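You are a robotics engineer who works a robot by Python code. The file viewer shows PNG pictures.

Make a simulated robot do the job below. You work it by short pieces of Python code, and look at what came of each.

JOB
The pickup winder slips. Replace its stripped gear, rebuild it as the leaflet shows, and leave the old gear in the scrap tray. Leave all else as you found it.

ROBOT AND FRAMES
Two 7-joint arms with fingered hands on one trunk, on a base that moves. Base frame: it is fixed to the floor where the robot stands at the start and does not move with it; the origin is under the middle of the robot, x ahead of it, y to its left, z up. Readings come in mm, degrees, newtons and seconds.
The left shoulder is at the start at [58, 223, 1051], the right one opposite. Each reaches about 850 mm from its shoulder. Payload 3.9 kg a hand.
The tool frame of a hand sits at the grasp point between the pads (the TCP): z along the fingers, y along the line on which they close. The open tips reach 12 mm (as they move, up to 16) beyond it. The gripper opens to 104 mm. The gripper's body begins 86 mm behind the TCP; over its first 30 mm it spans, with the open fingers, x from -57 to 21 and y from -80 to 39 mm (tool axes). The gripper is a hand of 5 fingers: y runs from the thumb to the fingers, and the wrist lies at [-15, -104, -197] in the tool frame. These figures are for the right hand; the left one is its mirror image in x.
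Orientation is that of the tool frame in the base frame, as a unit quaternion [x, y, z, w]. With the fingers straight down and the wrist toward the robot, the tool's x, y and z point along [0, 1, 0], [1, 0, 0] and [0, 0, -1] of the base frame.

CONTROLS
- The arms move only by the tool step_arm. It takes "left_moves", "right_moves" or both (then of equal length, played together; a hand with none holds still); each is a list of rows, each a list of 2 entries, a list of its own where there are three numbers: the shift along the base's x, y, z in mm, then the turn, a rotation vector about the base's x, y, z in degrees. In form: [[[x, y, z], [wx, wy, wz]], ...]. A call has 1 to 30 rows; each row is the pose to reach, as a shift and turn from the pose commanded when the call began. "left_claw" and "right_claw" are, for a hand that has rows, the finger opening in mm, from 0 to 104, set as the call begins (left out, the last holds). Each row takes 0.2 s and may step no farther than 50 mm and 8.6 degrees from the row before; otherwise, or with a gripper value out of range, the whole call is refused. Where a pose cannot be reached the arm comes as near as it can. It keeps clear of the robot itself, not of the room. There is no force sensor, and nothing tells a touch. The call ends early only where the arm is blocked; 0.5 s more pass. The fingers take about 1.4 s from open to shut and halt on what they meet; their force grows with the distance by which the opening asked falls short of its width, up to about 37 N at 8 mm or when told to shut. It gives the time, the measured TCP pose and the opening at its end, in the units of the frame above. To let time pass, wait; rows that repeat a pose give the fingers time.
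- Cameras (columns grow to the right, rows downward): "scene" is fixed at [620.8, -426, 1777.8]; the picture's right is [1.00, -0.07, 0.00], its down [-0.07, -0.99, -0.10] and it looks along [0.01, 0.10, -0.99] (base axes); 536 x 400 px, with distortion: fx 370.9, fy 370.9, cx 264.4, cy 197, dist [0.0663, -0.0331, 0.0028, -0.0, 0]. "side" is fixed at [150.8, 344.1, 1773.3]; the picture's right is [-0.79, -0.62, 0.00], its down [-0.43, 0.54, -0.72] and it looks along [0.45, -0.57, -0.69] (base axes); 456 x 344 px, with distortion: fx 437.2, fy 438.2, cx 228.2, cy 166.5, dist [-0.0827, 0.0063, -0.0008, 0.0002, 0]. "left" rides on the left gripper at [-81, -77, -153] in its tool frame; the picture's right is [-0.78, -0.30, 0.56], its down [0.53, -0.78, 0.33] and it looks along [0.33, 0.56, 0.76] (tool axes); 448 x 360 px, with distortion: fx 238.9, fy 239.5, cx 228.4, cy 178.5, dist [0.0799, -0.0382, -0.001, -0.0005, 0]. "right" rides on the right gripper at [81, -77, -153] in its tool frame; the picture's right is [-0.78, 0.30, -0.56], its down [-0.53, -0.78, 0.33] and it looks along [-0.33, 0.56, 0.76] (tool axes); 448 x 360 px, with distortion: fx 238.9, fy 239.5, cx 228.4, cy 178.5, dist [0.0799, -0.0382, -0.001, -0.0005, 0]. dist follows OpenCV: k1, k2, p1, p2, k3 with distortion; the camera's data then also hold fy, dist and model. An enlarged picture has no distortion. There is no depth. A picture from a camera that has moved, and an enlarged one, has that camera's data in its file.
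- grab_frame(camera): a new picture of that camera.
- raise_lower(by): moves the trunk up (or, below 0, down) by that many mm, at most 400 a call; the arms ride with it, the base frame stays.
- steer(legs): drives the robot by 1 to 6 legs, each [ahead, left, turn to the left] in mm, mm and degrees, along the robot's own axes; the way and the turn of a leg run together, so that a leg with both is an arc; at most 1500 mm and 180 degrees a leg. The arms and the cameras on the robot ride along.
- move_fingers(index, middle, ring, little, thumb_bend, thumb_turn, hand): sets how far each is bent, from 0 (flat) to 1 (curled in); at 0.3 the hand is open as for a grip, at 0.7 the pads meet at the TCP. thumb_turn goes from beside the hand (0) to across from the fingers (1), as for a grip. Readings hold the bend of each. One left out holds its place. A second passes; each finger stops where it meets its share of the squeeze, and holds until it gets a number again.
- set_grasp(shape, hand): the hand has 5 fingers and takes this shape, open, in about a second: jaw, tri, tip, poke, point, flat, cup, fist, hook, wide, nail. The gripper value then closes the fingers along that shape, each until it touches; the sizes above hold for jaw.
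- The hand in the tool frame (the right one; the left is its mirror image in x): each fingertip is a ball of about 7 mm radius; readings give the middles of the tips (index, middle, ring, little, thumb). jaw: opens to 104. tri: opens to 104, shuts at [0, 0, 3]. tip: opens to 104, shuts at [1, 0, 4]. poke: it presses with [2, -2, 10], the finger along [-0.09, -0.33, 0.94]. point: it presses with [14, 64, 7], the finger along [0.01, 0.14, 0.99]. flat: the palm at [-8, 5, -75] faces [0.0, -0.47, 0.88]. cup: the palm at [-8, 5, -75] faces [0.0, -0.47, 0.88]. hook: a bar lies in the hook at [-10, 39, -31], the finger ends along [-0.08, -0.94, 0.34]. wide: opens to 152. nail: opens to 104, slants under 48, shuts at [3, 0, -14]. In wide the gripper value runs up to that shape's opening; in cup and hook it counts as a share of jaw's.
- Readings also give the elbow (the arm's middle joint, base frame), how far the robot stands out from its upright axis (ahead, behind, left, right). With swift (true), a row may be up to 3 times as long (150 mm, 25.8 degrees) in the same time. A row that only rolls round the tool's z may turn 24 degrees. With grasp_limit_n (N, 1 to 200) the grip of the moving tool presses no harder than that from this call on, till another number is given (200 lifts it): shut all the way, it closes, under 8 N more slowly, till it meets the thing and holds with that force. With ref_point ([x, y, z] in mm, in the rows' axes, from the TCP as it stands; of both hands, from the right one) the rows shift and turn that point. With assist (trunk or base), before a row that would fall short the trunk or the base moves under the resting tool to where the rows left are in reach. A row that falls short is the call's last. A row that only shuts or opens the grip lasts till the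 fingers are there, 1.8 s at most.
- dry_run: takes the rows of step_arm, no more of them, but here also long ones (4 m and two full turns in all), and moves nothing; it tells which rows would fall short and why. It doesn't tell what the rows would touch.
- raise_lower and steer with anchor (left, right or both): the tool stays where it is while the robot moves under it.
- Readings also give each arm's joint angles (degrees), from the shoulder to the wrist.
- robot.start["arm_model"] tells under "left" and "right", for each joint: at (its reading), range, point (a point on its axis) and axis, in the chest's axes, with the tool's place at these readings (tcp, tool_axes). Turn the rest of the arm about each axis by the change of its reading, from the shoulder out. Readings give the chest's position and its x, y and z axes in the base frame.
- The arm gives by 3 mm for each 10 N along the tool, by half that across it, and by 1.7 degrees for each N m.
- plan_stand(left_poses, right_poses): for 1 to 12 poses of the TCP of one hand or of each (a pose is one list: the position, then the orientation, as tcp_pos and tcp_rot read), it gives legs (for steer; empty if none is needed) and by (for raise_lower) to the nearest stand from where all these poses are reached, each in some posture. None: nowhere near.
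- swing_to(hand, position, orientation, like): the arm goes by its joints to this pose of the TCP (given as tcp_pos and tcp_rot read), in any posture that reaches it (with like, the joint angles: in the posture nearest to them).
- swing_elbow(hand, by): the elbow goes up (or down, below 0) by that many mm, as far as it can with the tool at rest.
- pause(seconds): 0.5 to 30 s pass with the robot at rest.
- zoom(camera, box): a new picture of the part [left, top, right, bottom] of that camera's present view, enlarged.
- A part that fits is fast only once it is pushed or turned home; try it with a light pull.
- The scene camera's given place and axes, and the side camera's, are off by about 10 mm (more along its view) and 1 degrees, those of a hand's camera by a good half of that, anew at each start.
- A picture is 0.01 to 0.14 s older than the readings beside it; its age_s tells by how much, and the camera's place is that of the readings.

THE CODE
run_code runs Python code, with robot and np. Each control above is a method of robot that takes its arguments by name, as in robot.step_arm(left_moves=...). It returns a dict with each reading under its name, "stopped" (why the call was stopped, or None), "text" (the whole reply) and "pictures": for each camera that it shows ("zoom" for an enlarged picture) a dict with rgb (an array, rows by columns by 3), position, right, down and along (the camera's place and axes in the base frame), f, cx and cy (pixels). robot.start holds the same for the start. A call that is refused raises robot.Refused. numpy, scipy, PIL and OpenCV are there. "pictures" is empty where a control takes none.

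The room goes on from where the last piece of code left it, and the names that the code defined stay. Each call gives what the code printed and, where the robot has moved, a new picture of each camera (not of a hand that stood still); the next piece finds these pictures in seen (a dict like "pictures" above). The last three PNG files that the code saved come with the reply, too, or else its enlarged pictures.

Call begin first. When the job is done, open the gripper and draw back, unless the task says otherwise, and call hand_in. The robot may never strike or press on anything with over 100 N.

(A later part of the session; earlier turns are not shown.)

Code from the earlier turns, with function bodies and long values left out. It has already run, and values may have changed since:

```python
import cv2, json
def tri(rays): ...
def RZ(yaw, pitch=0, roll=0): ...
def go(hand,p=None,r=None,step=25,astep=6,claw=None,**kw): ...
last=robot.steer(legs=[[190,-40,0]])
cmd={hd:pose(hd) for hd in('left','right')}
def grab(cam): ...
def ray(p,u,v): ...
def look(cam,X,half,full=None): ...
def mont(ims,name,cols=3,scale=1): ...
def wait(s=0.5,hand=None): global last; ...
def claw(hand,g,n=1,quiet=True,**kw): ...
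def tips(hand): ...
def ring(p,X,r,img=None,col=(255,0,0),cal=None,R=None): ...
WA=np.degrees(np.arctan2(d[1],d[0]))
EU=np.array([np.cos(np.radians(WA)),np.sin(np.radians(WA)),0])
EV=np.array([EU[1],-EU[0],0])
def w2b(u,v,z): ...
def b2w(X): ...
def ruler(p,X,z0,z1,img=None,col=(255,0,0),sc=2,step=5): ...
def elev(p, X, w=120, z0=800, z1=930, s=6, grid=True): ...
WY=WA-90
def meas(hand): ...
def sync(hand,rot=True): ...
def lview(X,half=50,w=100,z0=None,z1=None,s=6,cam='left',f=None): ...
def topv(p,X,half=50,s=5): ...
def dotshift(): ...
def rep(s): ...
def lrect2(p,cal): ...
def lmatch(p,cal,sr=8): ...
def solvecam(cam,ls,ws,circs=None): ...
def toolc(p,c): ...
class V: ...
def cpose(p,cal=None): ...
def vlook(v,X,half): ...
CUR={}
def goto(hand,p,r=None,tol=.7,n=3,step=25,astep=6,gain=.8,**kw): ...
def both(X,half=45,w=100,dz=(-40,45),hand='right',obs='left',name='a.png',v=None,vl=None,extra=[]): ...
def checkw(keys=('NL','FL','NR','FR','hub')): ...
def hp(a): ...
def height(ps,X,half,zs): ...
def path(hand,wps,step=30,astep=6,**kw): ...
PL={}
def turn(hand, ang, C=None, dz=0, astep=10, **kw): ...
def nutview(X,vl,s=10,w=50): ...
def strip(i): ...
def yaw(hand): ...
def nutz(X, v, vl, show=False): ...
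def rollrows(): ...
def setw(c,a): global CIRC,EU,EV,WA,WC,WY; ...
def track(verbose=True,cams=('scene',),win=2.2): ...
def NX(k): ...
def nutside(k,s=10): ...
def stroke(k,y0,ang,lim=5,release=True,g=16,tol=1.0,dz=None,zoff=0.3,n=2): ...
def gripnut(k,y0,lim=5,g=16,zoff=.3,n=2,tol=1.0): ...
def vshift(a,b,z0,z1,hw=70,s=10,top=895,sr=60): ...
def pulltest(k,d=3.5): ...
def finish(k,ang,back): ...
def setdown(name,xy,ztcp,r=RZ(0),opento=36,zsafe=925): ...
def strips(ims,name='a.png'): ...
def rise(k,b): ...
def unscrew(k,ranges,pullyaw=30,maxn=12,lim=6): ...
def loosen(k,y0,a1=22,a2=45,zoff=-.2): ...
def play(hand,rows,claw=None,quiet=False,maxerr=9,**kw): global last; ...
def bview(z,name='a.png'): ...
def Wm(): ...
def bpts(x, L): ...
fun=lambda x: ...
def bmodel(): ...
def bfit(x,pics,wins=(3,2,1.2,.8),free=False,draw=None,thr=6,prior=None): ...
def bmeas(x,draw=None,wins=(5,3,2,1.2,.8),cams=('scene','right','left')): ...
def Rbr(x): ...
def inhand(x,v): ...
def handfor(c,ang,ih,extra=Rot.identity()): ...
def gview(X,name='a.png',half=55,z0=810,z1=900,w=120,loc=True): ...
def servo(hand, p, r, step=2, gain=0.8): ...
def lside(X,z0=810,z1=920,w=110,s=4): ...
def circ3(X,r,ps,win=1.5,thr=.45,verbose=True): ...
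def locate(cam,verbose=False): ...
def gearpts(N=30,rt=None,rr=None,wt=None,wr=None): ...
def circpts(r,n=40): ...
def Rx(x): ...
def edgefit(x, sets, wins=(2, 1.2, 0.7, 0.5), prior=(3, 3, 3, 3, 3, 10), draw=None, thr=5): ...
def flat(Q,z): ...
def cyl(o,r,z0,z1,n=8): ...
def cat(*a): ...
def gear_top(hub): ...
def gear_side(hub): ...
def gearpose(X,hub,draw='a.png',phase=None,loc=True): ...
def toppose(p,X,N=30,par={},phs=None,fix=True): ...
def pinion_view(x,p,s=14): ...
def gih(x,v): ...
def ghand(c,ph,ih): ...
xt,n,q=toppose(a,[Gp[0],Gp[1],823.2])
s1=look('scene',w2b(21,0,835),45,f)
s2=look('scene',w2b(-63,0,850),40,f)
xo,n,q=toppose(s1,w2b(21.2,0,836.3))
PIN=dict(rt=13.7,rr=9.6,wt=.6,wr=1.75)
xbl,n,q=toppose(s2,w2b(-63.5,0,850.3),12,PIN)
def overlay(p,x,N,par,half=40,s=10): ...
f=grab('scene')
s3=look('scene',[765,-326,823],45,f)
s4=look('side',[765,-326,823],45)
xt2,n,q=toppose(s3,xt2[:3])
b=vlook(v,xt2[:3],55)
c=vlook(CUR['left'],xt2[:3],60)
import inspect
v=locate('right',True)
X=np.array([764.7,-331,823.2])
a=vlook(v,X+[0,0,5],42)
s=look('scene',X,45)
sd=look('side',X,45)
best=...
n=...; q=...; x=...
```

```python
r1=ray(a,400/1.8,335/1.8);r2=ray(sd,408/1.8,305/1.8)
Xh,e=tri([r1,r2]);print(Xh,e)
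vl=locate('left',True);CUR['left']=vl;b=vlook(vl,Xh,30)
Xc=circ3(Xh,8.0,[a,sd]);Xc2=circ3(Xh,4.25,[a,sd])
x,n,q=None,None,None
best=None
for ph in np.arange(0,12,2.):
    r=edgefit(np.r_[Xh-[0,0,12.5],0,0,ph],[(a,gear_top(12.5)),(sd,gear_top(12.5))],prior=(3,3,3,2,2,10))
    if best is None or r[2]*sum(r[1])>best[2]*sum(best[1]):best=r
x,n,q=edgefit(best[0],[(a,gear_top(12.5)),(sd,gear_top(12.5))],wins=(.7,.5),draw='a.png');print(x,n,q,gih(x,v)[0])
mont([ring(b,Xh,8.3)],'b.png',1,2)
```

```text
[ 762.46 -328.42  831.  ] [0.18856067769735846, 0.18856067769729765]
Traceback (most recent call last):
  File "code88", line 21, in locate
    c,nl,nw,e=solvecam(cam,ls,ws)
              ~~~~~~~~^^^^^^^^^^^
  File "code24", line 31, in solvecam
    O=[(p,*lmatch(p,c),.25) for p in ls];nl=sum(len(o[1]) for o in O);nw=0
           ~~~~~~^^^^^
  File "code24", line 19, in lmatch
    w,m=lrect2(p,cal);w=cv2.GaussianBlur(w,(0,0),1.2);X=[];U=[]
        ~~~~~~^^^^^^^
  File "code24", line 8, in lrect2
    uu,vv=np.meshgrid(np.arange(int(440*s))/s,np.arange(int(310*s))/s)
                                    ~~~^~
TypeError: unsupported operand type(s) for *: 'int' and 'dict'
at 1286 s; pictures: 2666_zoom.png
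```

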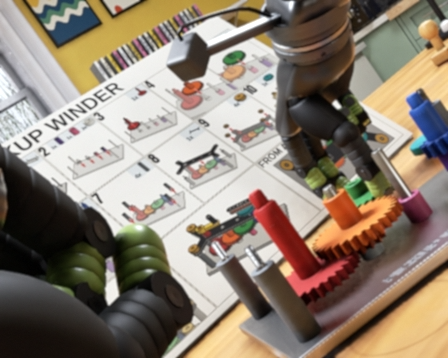

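```python
import types
names={}
for k,f in list(globals().items()):
    if isinstance(f,types.FunctionType):
        def walk(c):
            import dis
            for i in dis.get_instructions(c):
                if i.opname=='LOAD_GLOBAL' and i.argval in globals() and not isinstance(globals()[i.argval],(types.FunctionType,types.ModuleType,type)):names.setdefault(i.argval,set()).add(k)
            for cc in c.co_consts:
                if isinstance(cc,types.CodeType):walk(cc)
        if f.__code__.co_filename.startswith('code'):walk(f.__code__)
for k in sorted(names):print(k,sorted(names[k])[:5],getattr(globals()[k],'shape',''))
```

```text
AM ['fk', 'ik'] 
BASECAM ['locate', 'look', 'tiles'] 
BMc ['bfit'] (366, 2)
BMk ['bfit'] 
BMn ['bfit'] (366, 2)
BMs ['bfit'] (366,)
BOB ['dotshift'] (3,)
BP ['bfit'] 
BUSY ['setw', 'track'] 
CAL ['BA', 'cpose', 'mcirc', 'solvecam', 'toolc'] 
CIRC ['locate', 'solvecam'] 
CM ['camat', 'tool', 'toolc'] 
CUR ['bmeas', 'both', 'bview', 'gearpose', 'goto'] 
DOTS ['dotshift'] 
DV ['BA', 'mcirc'] 
EU ['Wm', 'b2w', 'bmeas', 'overlay', 'setw'] (3,)
EV ['Wm', 'b2w', 'overlay', 'topv', 'w2b'] (3,)
EZ ['Wm', 'b2w', 'handfor', 'w2b'] (3,)
FT ['lmatch'] (170, 2)
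FX ['lmatch', 'locate'] (170, 3)
GPAR ['gearpts'] 
GR ['lmatch'] (465, 660)
HB ['bmodel', 'fun'] 
LO ['lrect', 'lrect2'] (3,)
Lx ['lmatch', 'lrect', 'lrect2'] (3,)
Ly ['lmatch', 'lrect', 'lrect2'] (3,)
NREF ['rise'] 
P ['BA', 'checkw'] 
PL ['setdown'] 
R0 ['RZ'] 
RAD ['checkw'] 
REFPTS ['locate'] 
WA ['track'] ()
WA0 ['track'] ()
WC ['b2w', 'track', 'w2b'] (3,)
WC0 ['track'] (3,)
WL ['NX', 'finish', 'loosen', 'pulltest', 'setw'] 
WY ['bview', 'dotshift'] ()
cams ['BA'] 
cmd ['BA', 'bmeas', 'claw', 'finish', 'go'] 
last ['chest', 'goto', 'play', 'pose', 'rep'] 
ob ['fun'] 
obs ['BA'] 
robot ['dry', 'grab', 'play', 'shape', 'swing'] <function Robot.__getattr__.<locals>.call at 0x7f4b16ed8900>
s ['lmatch', 'lrect', 'lrect2'] 
tgt ['rep'] (3,)
views ['BA', 'camat', 'mcirc', 'snap']
at 1286 s; pictures: none, as the robot has not moved
```

```python
import re
LSC=1.5
for f in ['lrect2','lmatch']:
    src=inspect.getsource(globals()[f]);src=re.sub(r'(?<![A-Za-z_\.])s(?![A-Za-z_0-9])','LSC',src);exec(src,globals())
s=1.5
vl=locate('left',True);CUR['left']=vl;b=vlook(vl,Xh,30)
Xc=circ3(Xh,8.0,[a,sd]);Xc2=circ3(Xh,4.25,[a,sd])
best=None
for ph in np.arange(0,12,2.):
    r=edgefit(np.r_[Xh-[0,0,12.5],0,0,ph],[(a,gear_top(12.5)),(sd,gear_top(12.5))],prior=(3,3,3,2,2,10))
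    if best is None or r[2]*sum(r[1])>best[2]*sum(best[1]):best=r
x,n,q=edgefit(best[0],[(a,gear_top(12.5)),(sd,gear_top(12.5))],wins=(.7,.5),draw='a.png');print(x,n,q,gih(x,v)[0])
mont([ring(b,Xh,8.3)],'b.png',1,2)
```

```text
left located [552.25  -4.81 900.44] vs pic [ 1.34 -0.32 -0.21] (99, 0, 0.1)
circ3 [ 762.23 -328.56  831.08] [0.25 0.25] [(np.float64(8.55), 0.85), (np.float64(8.14), 0.57)]
circ3 [ 762.21 -328.53  830.99] [0.08 0.08] [(np.float64(4.32), 0.89), (np.float64(4.26), 0.92)]
[ 762.36 -328.68  818.63   -0.55   -0.66   -1.97] [233, 220] 0.67 [-0.33 -0.98  7.35]
at 1286 s; pictures: a.png, b.png
```

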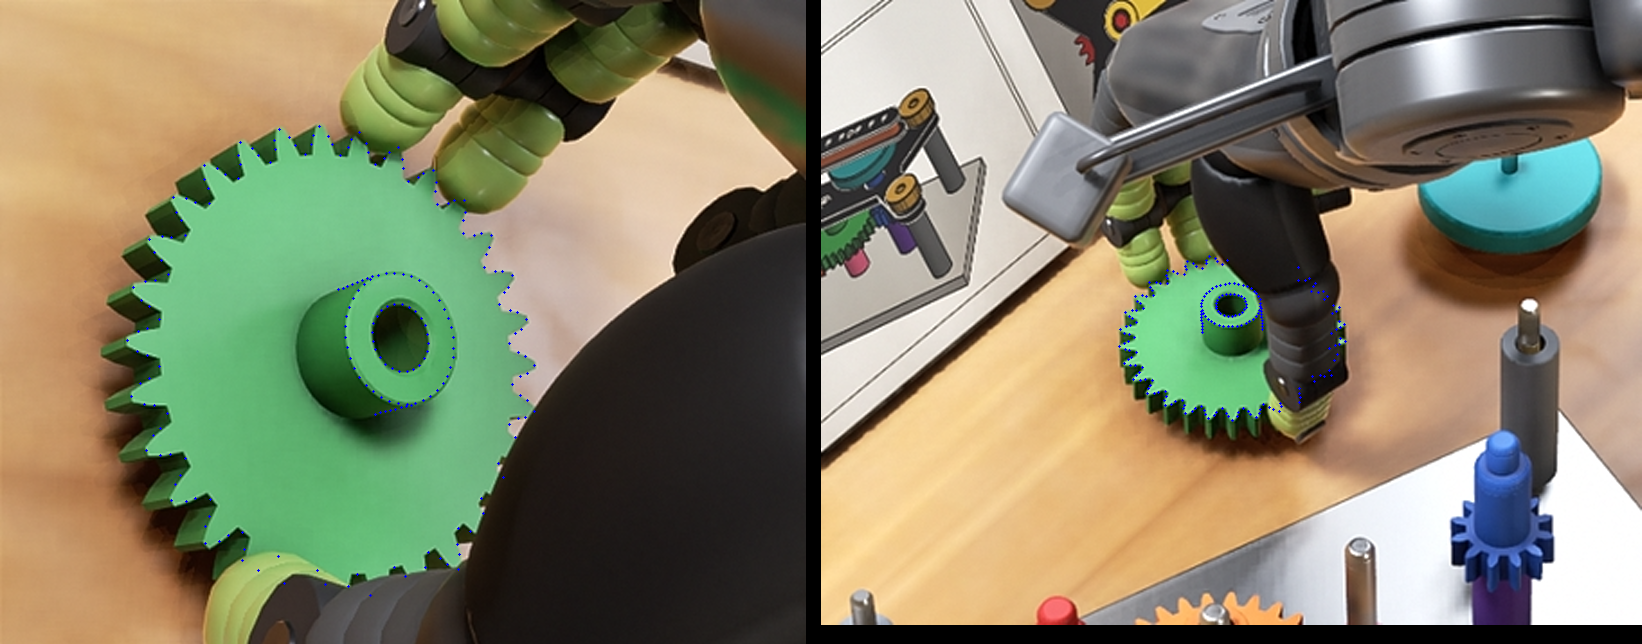

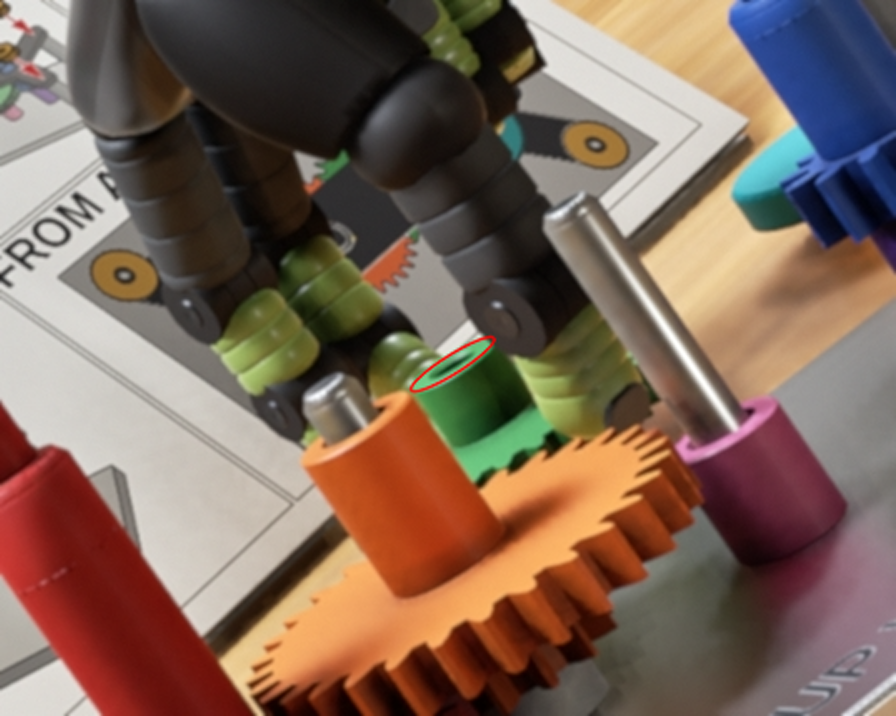

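```python
xg=x.copy()
fs=grab('scene');fd=grab('side')
ims=[]
for k,c in dict(n1=(600,-533),n2=(601,-474),n3=(600,-415),n4=(668,-424)).items():
    Xn=np.array([*c,817.7]);p1=look('scene',Xn,30,fs);p2=look('side',Xn,30,fd)
    ims+=[ring(p1,Xn,12.6),ring(p2,Xn,12.6)]
Xp=np.array([744,-429,821.5]);p1=look('scene',Xp,40,fs);p2=look('side',Xp,40,fd);ims+=[ring(p1,Xp,27),ring(p2,Xp,27)]
mont(ims,'a.png',4)
Xs=w2b(-21.2,0,828);b=vlook(vl,Xs,40)
mont([elev(b,Xs,80,800,875,9)],'b.png')
print(PL)
```

```text
{'bob': (array([ 765.02, -529.38,  819.66]), Rotation.from_matrix(array([[-0.,  1.,  0.],
                            [ 1.,  0.,  0.],
                            [ 0.,  0., -1.]]))), 'plat': (array([ 744.77, -428.88,  822.45]), Rotation.from_matrix(array([[-0.,  1., -0.],
                            [ 1.,  0.,  0.],
                            [ 0., -0., -1.]]))), 'crank': (array([ 675.56, -498.72,  817.21]), Rotation.from_matrix(array([[-0.,  1., -0.],
                            [ 1.,  0., -0.],
                            [-0., -0., -1.]]))), 'NR': (array([ 599.71, -532.07,  818.29]), Rotation.from_matrix(array([[-0.  ,  1.  ,  0.  ],
                            [ 1.  ,  0.  , -0.01],
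                            [-0.01,  0.  , -1.  ]]))), 'FR': (array([ 601.35, -474.27,  817.07]), Rotation.from_matrix(array([[-0.01,  1.  , -0.  ],
                            [ 1.  ,  0.01, -0.  ],
                            [-0.  , -0.  , -1.  ]]))), 'NL': (array([ 600.18, -414.74,  818.32]), Rotation.from_matrix(array([[-0.,  1.,  0.],
                            [ 1.,  0.,  0.],
                            [ 0.,  0., -1.]]))), 'FL': (array([ 667.91, -423.51,  817.39]), Rotation.from_matrix(array([[-0.,  1.,  0.],
                            [ 1.,  0., -0.],
                            [-0.,  0., -1.]]))), 'green': (array([ 765.09, -325.97,  825.67]), Rotation.from_matrix(array([[ 0.36,  0.93, -0.01],
                            [ 0.93, -0.36,  0.  ],
                            [ 0.  , -0.01, -1.  ]])))}
at 1286 s; pictures: b.png
```

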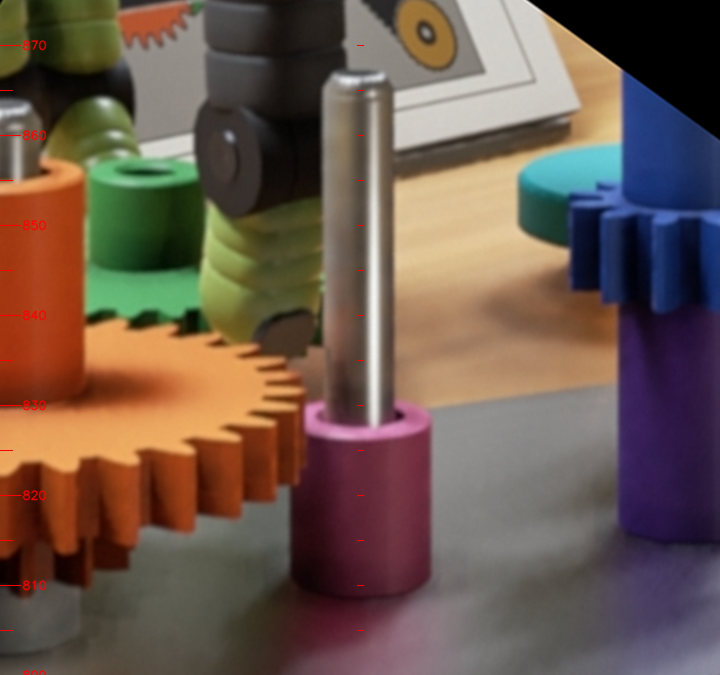

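View /workdir/runs/start0/a.png

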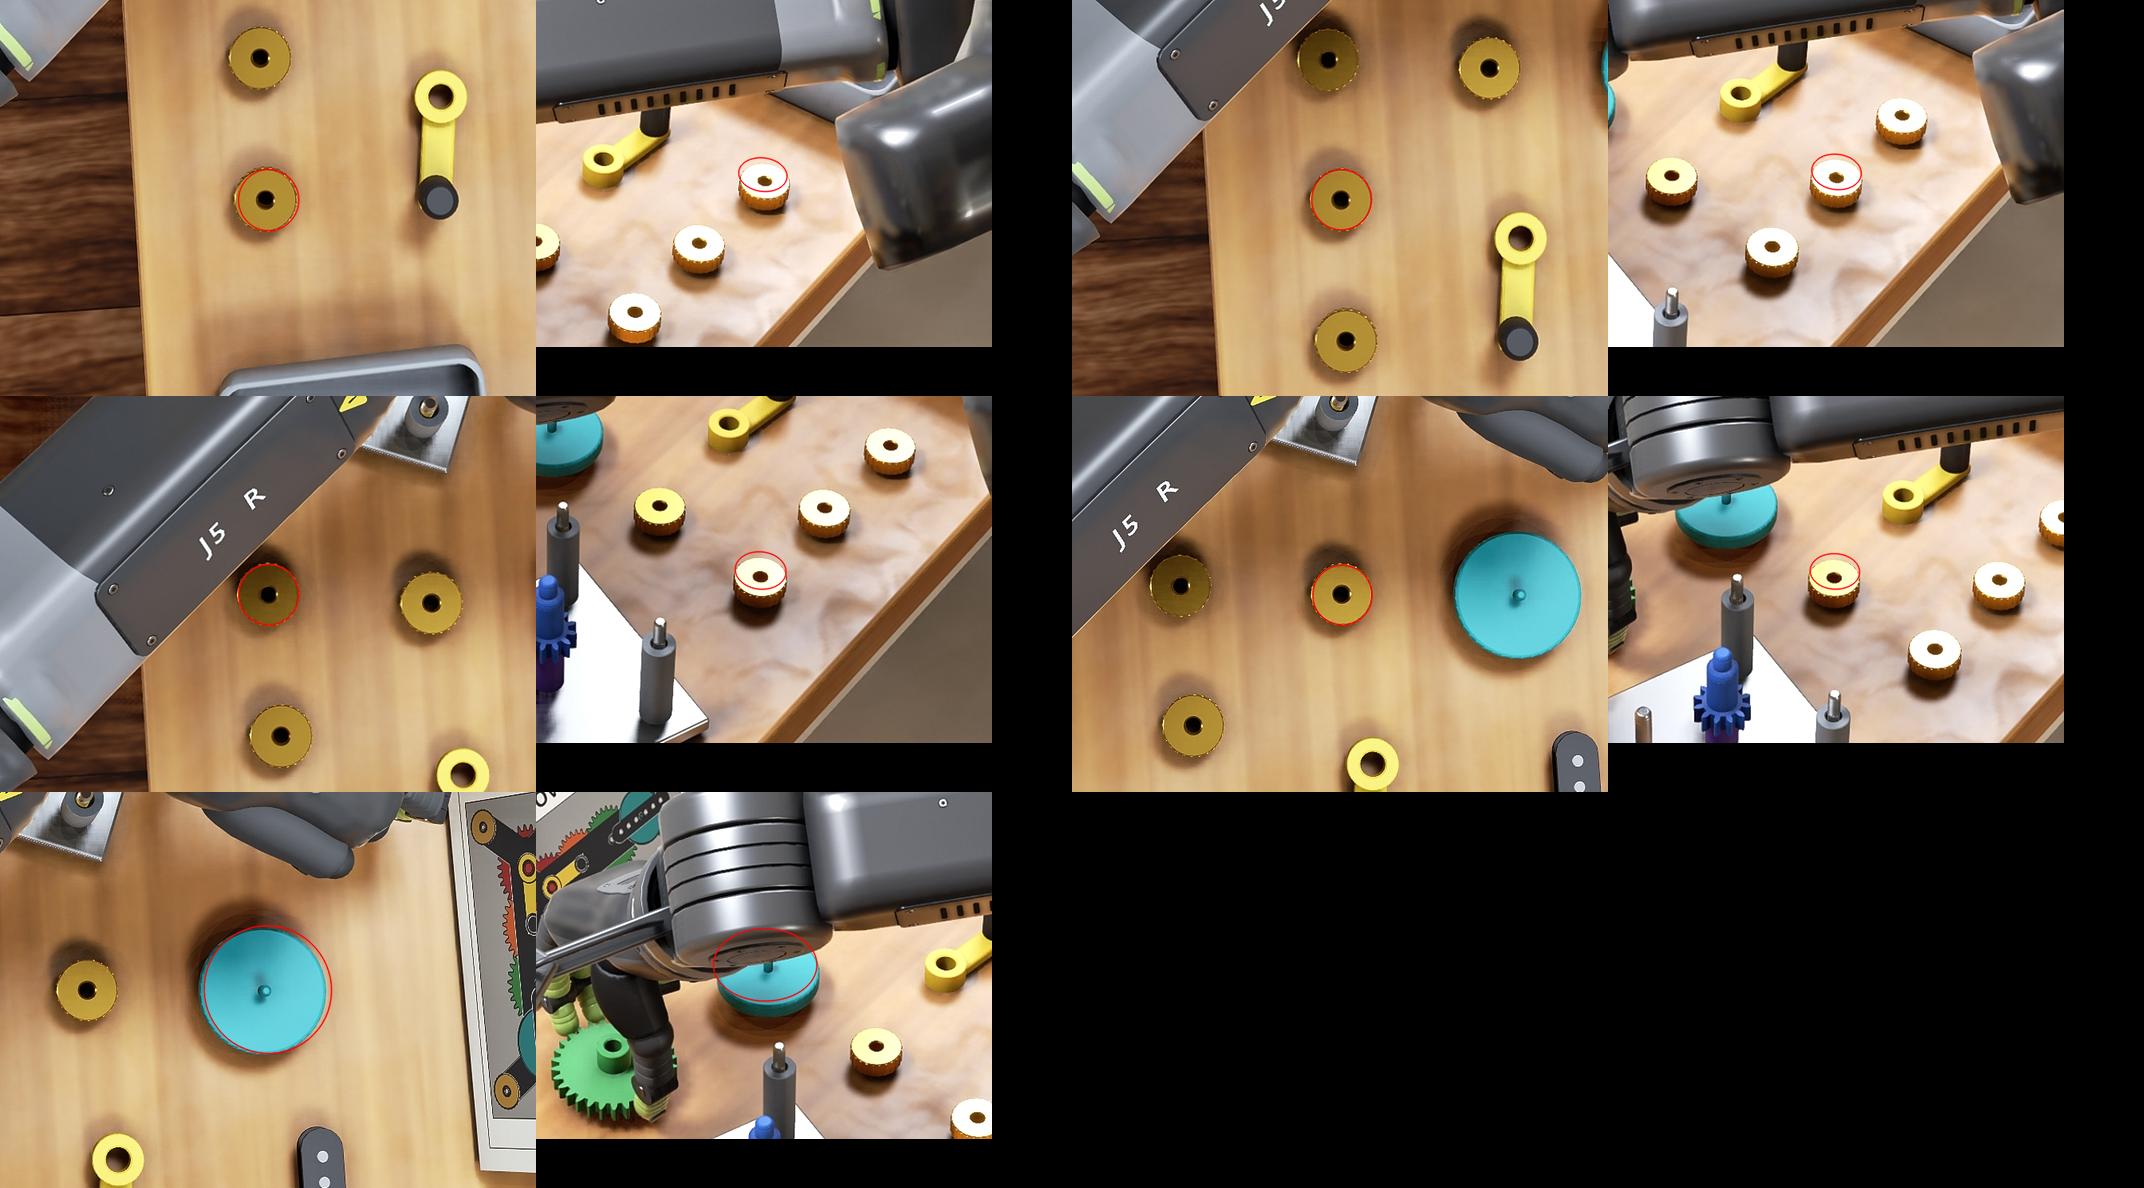

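```python
NT={}
for k,c in dict(n1=(599,-533),n2=(601,-474),n3=(600,-415),n4=(668,-424)).items():
    Xn=np.array([*c,813.2]);p1=look('scene',Xn,30,fs);p2=look('side',Xn,30,fd)
    NT[k]=circ3(Xn,3.5,[p1,p2],thr=.3)
ZT=799.6
claw('right',66,n=3,grasp_limit_n=6);claw('right',76,n=3)
v=goto('right',[762.4,-328.6,820.6],RZ(WY),step=3)
a=vlook(v,xg[:3]+[0,0,5],42);sd=look('side',xg[:3],45)
xg,n,q=edgefit(xg,[(a,gear_top(12.5)),(sd,gear_top(12.5))],wins=(1.5,.7,.5),draw='a.png');print(xg,n,q,gih(xg,v)[0])
```

```text
circ3 [ 598.56 -533.44  813.34] [0.01 0.01] [(np.float64(4.02), 0.93), (np.float64(3.76), 0.88)]
circ3 [ 600.68 -474.31  813.39] [0.12 0.12] [(np.float64(4.01), 0.9), (np.float64(3.81), 0.85)]
circ3 [ 599.78 -414.87  813.27] [0.04 0.04] [(np.float64(3.26), 0.79), (np.float64(3.86), 0.97)]
circ3 [ 668.04 -423.57  813.51] [0.05 0.05] [(np.float64(4.04), 0.9), (np.float64(3.91), 0.93)]
right at [ 762.86 -328.29  820.71] e [0.46 0.31 0.11] er [0.01 0.16 0.26] it 0 (41, 0, 0.11) J [ 64  46 -79  87  36 -65  72]
[ 762.51 -328.81  818.41   -0.14    0.15   -1.75] [236, 206] 0.72 [-0.61 -0.13  2.31]
at 1290 s; pictures: scene, right, side, a.png
```

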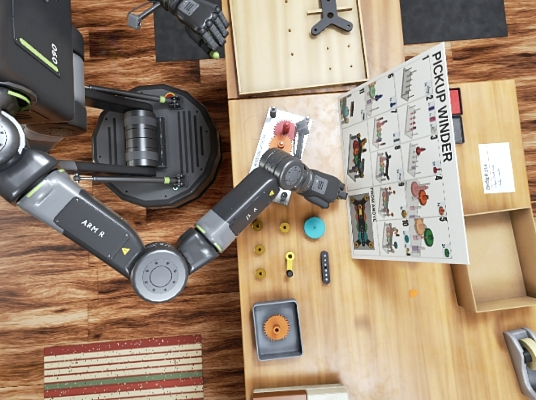

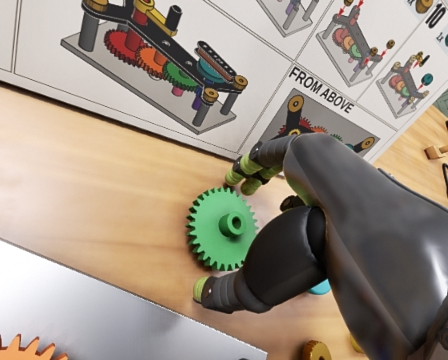

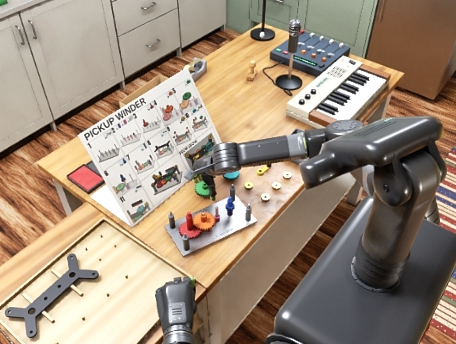

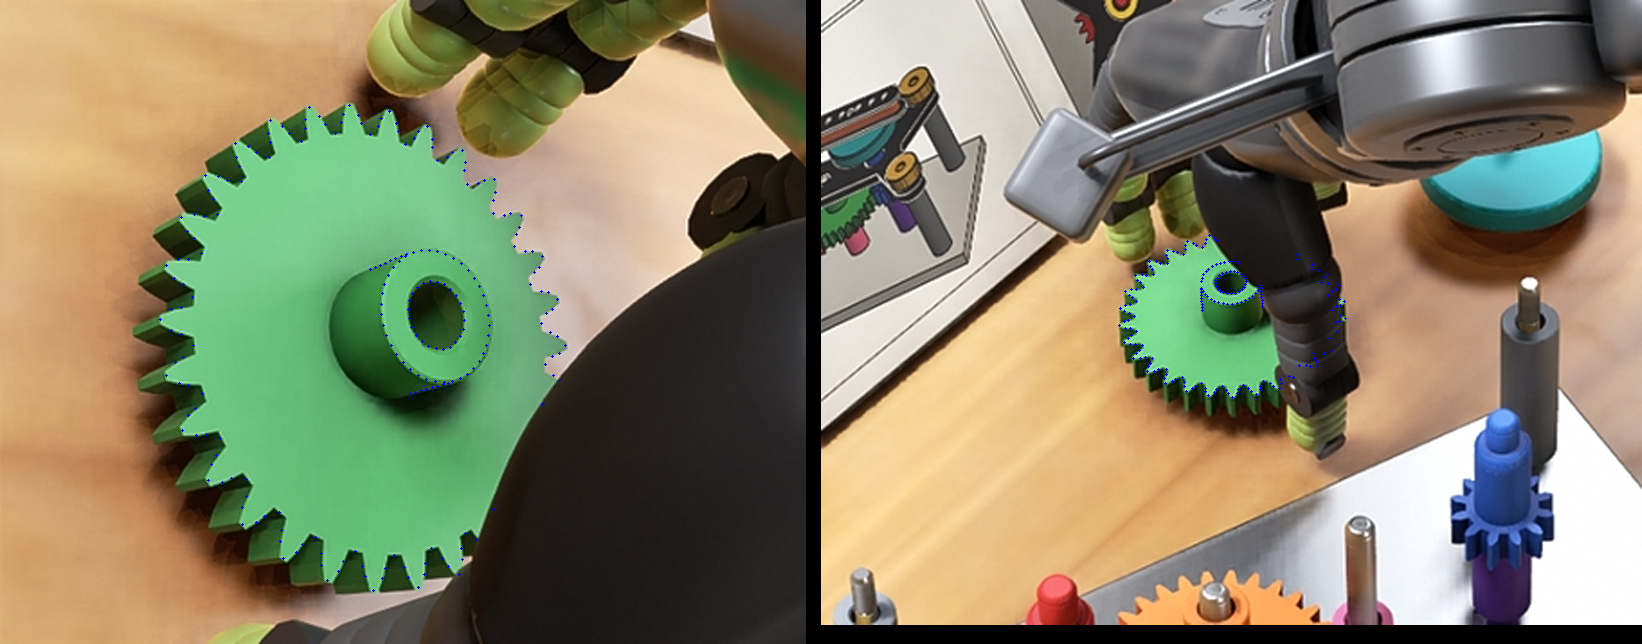

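```python
ZT=799.8
claw('right',66,n=3,grasp_limit_n=6);claw('right',50,n=5,grasp_limit_n=6);print(tips('right'))
go('right',cmd['right'][0]+[0,0,12],step=4);wait(.5)
v=CUR['right']=locate('right');x0=xg+[0,0,12,0,0,0]
a=vlook(v,x0[:3]+[0,0,5],42);sd=look('side',x0[:3],45)
xg2,n,q=edgefit(x0,[(a,gear_top(12.5)),(sd,gear_top(12.5))],wins=(2,1.2,.7,.5),draw='a.png');print(xg2,n,q,gih(xg2,v)[0])
```

```text
[[  8.8  36.2   4. ]
 [ -9.4  35.7   5.1]
 [-24.6  -7.5 -64. ]
 [-35.6  -7.2 -68.8]
 [  0.2 -38.3   2.7]]
right t 1293.8 pos [ 762.8 -326.7  830.6] err [ 0.4  1.9 -2. ] rerr [-0.03 -0.16  0.19] gap 57.7 J [ 65  46 -78  88  37 -67  72]
[ 761.54 -327.68  830.99   -1.12    1.2    -2.09] [232, 208] 0.66 [-0.52 -1.63  1.8 ]
at 1294 s; pictures: scene, right, side, a.png
```

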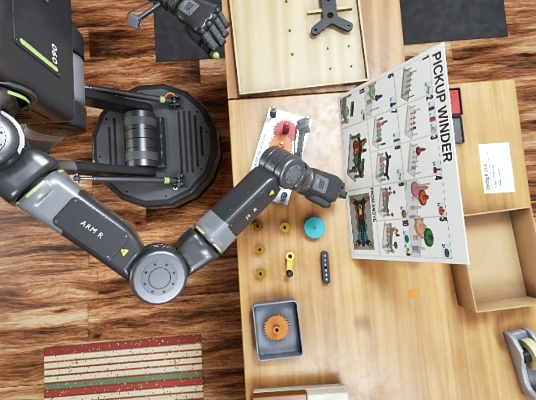

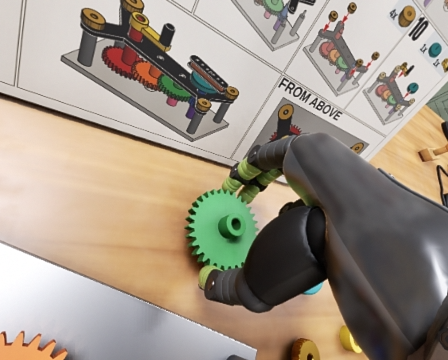

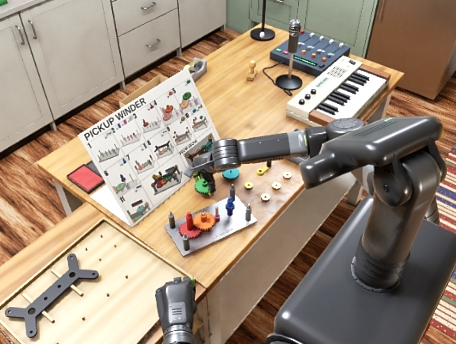

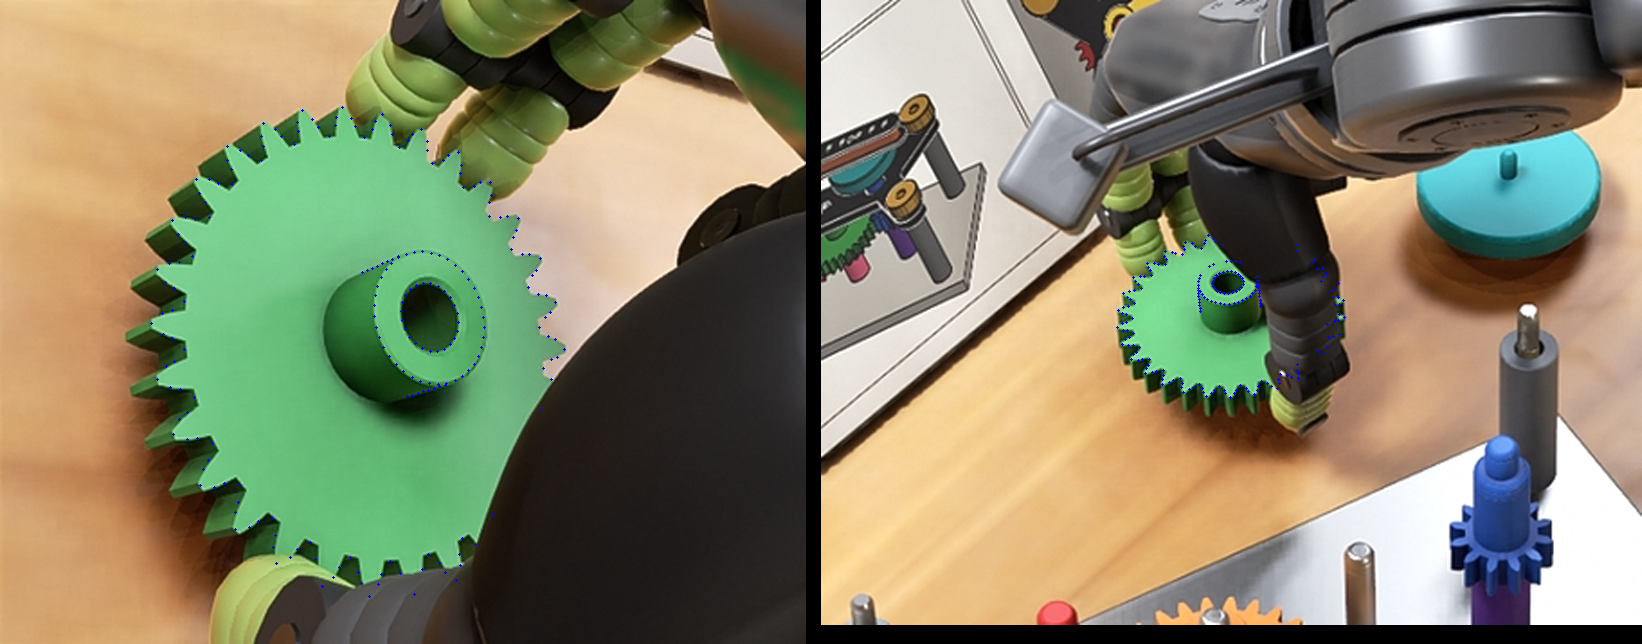

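```python
IH=gih(xg2,v)
go('right',[762.5,-328.6,930],step=15,quiet=True)
track()
p,r=ghand(w2b(-21.2,0,900),xg2[5],IH)
go('right',[p[0],p[1],930],step=20,quiet=True)
v=goto('right',p,r,step=10)
x0=np.r_[w2b(-21.2,0,900),0,0,xg2[5]]
xg3=gearpose(x0,12.5,phase=xg2[5]);IH=gih(xg3,CUR['right']);print(IH[0])
b=vlook(CUR['left'],xg3[:3]+[0,0,-13],25)
mont(pinion_view(xg3,b),'b.png',3)
```

```text
winder [-0.54 -0.06] -0.41 ['sFR', 'sNL'] res 0.08
right at [ 660.53 -258.69  901.38] e [ 0.73 -0.36 -0.46] er [-0.03  0.2  -0.05] it 3 (88, 4, 0.09) J [ 68  51 -78 118  36 -87  87]
gear top centre [-21.1    0.71 899.09] tilt [-0.43 -0.36] phase -2.3 [227, 91] 0.52 bottom [-21.19   0.87 880.1 ]
[-0.36 -1.73  2.27]
at 1302 s; pictures: scene, right, side, a.png, b.png
```

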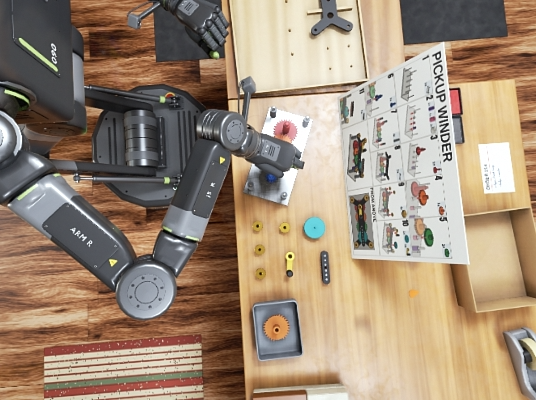

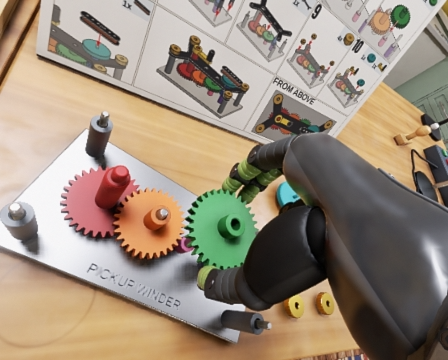

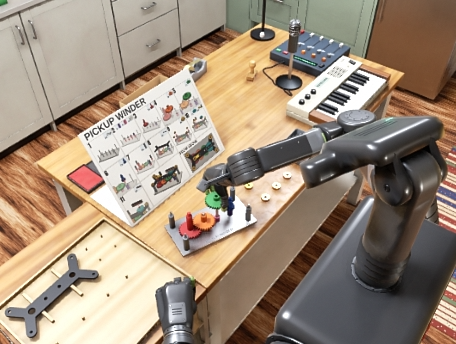

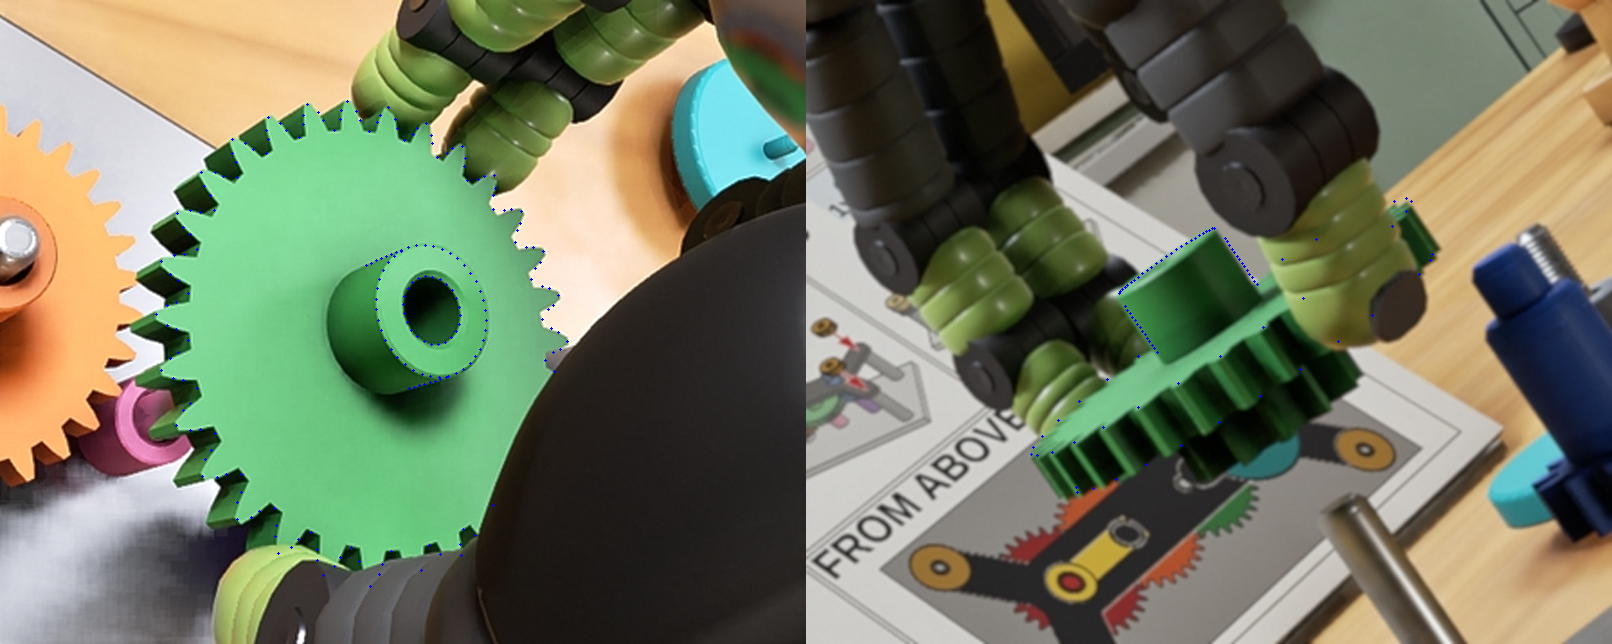

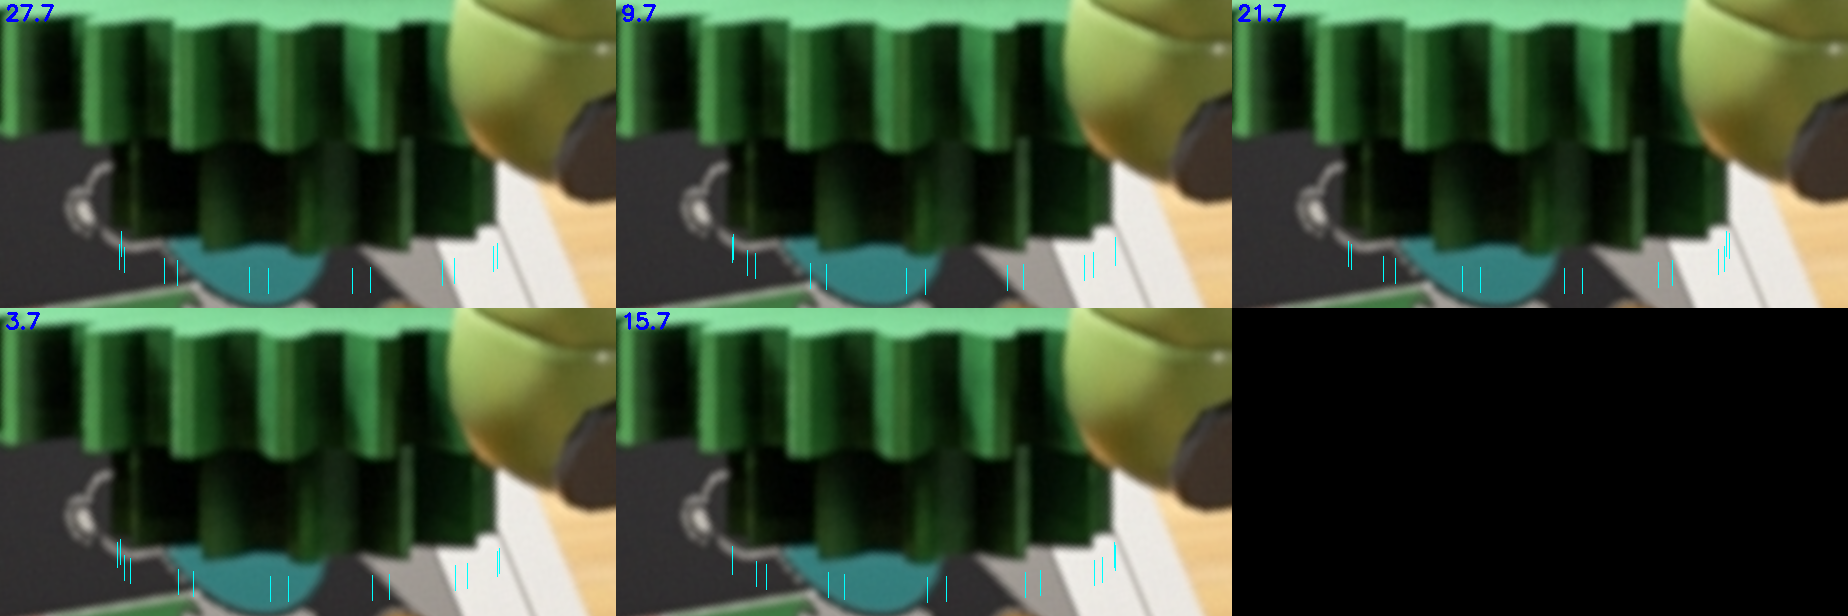

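```python
print(WA)
gapO=((4.76+6-(WA+180)+6)%12)-6;gapB=((25.08+15-WA+15)%30)-15
dW=(((WA+180-gapB/2.5)-9.7+6)%12)-6;dP=(((WA-gapO*2.5)-9.7+15)%30)-15
print(gapO,gapB,dW,dP);phW=xg3[5]+dW;phP=xg3[5]+dP
p,r=ghand(w2b(-21.2,0,888),phW,IH)
v=goto('right',p,r,step=4,tol=.4,n=4)
xg4=gearpose(np.r_[w2b(-21.2,0,888),0,0,phW],12.5,phase=phW)
b=vlook(CUR['left'],w2b(-21.2,0,870),25)
mont([elev(b,w2b(-21.2,0,870),60,850,895,12)],'b.png')
```

```text
68.94959345294973
1.8104065470502633 1.1304065470502707 -1.202569165870358 -5.276422914675933
right at [ 660.04 -258.5   890.57] e [0.2  0.08 0.3 ] er [0.12 0.1  0.2 ] it 2 (79, 4, 0.09) J [ 67  50 -78 117  36 -86  88]
gear top centre [-21.12   0.2  888.18] tilt [0.03 0.24] phase -3.4 [227, 86] 0.56 bottom [-21.14   0.12 869.18]
at 1306 s; pictures: scene, right, side, a.png, b.png
```

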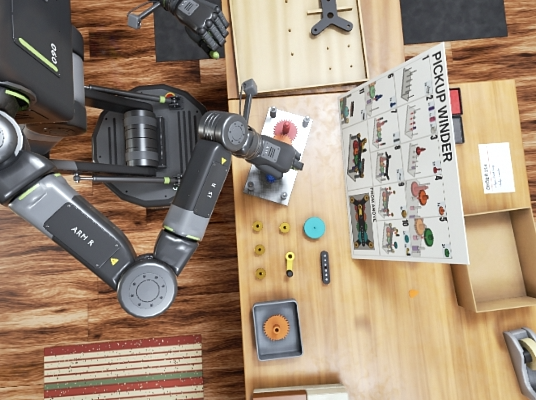

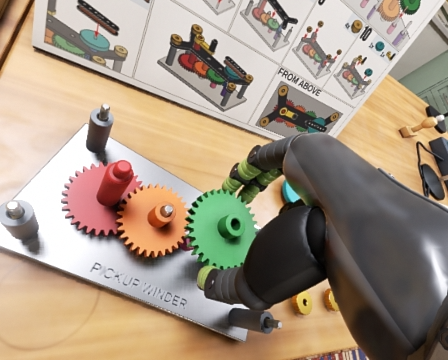

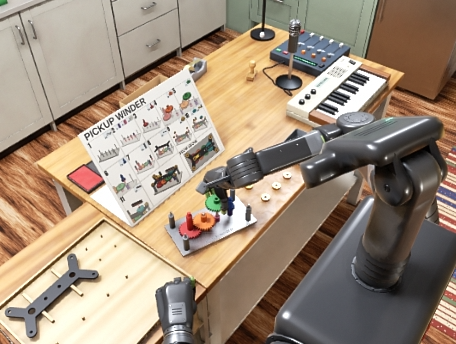

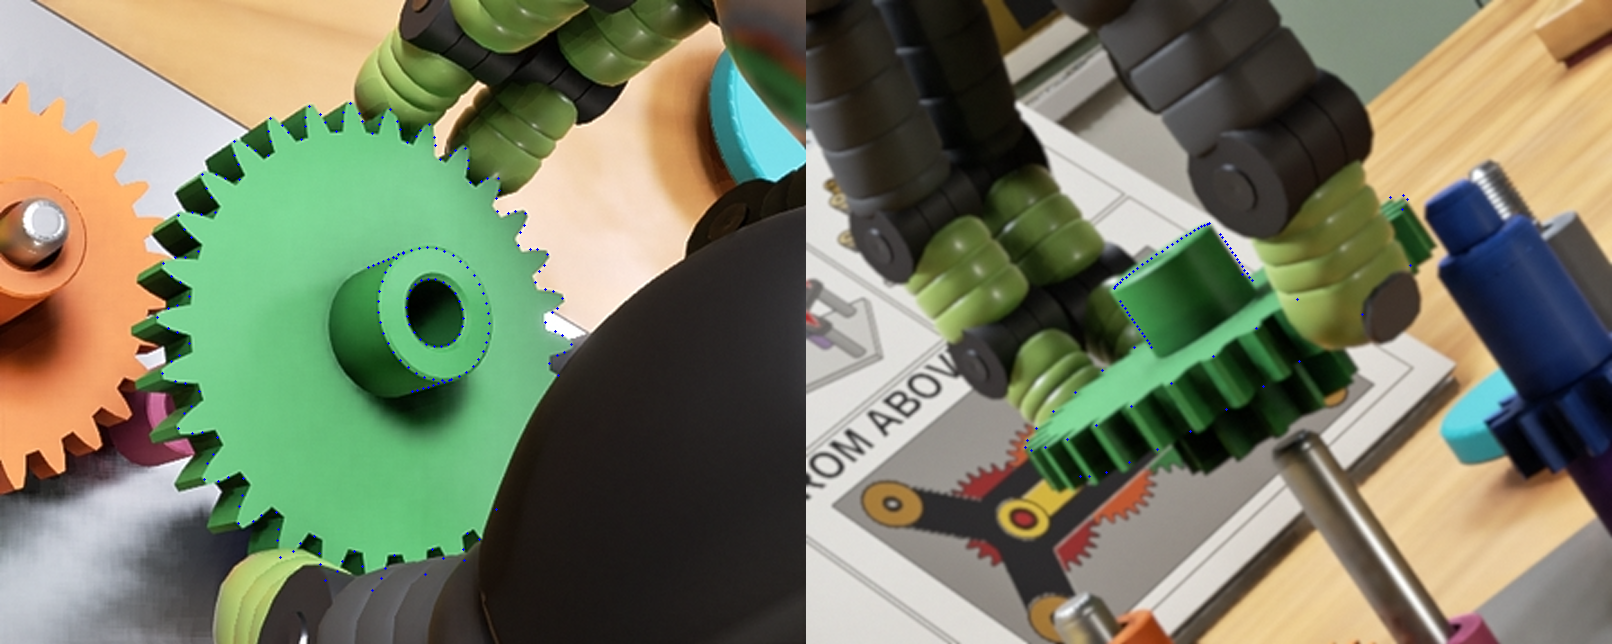

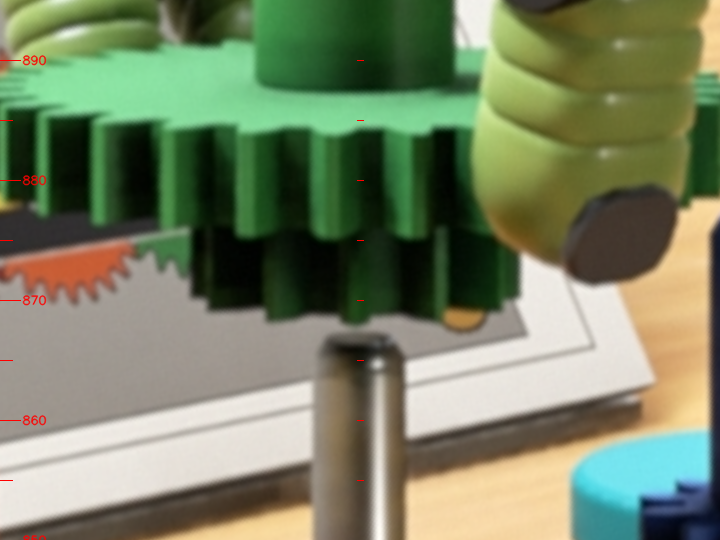

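```python
def gcheck(zt,ph,hub=12.5,draw=None):
    v=CUR['right'];x0=np.r_[v.p+v.r.apply(IH[0]),0,0,ph]
    x=gearpose(x0,hub,draw=draw,phase=ph,loc=False);i=gih(x,v);d=i[0]-IH[0];print('    slip',d,np.degrees((i[1]*IH[1].inv()).as_rotvec()));return x,d
IH=gih(xg4,CUR['right']);print(IH[0])
for zt in(885.5,883,880,875,870,865,860):
    p,r=ghand(w2b(-21.3,0.1,zt),phW,IH);servo('right',p,r);x5,d=gcheck(zt,phW,draw='a.png')
    if abs(d[2])>1.0:break
```

```text
[-0.43 -1.68  2.39]
   right e [ 0.26 -0.04 -0.51] z 887.4 er [0.04 0.24 0.17] (77, 4, 0.1)
gear top centre [-21.19   0.27 885.18] tilt [-0.1   0.26] phase -3.4 [227, 92] 0.5 bottom [-21.25   0.21 866.18]
    slip [ 0.07 -0.08 -0.18] [-0.03 -0.14  0.06]
   right e [ 0.26 -1.23  1.26] z 886.7 er [0.04 0.25 0.17] (79, 4, 0.09)
gear top centre [-22.22   0.64 884.52] tilt [0.13 0.04] phase -3.4 [227, 90] 0.51 bottom [-22.18   0.61 865.52]
    slip [ 0.15 -0.13 -0.25] [-0.16  0.16 -0.02]
   right e [ 0.35 -0.01 -0.85] z 881.6 er [0.03 0.24 0.15] (78, 4, 0.09)
gear top centre [-21.32   0.37 879.05] tilt [-0.2   0.36] phase -3.3 [227, 92] 0.57 bottom [-21.42   0.29 860.05]
    slip [-0.13 -0.05  0.11] [ 0.03 -0.26 -0.12]
   right e [-1.06  0.14 -0.09] z 877.3 er [0.04 0.19 0.16] (75, 4, 0.09)
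gear top centre [-21.31  -0.78 875.47] tilt [ 0.81 -0.28] phase -3.3 [228, 91] 0.53 bottom [-21.03  -0.79 856.47]
    slip [ 0.27  0.17 -0.54] [-0.14  0.89 -0.11]
   right e [-0.71  0.51 -0.97] z 871.4 er [0.02 0.24 0.15] (74, 4, 0.08)
gear top centre [-20.93  -0.73 869.62] tilt [-0.22  0.38] phase -3.3 [225, 93] 0.52 bottom [-21.04  -0.83 850.62]
    slip [ 0.17  0.02 -0.58] [ 0.04 -0.27 -0.06]
   right e [-0.42 -0.01 -0.01] z 867.4 er [0.04 0.23 0.17] (72, 4, 0.09)
gear top centre [-21.28  -0.4  865.47] tilt [0.21 0.26] phase -3.3 [226, 93] 0.54 bottom [-21.25  -0.5  846.47]
    slip [ 0.19 -0.11 -0.47] [ 0.09  0.15 -0.08]
   right e [ 0.22 -0.02  0.42] z 862.8 er [0.02 0.24 0.14] (63, 3, 0.09)
gear top centre [-21.11  -0.05 860.84] tilt [-0.17  0.17] phase -3.2 [225, 90] 0.59 bottom [-21.18  -0.08 841.84]
    slip [ 0.15 -0.35 -0.41] [-0.13 -0.14 -0.18]
at 1315 s; pictures: scene, right, side, a.png
```

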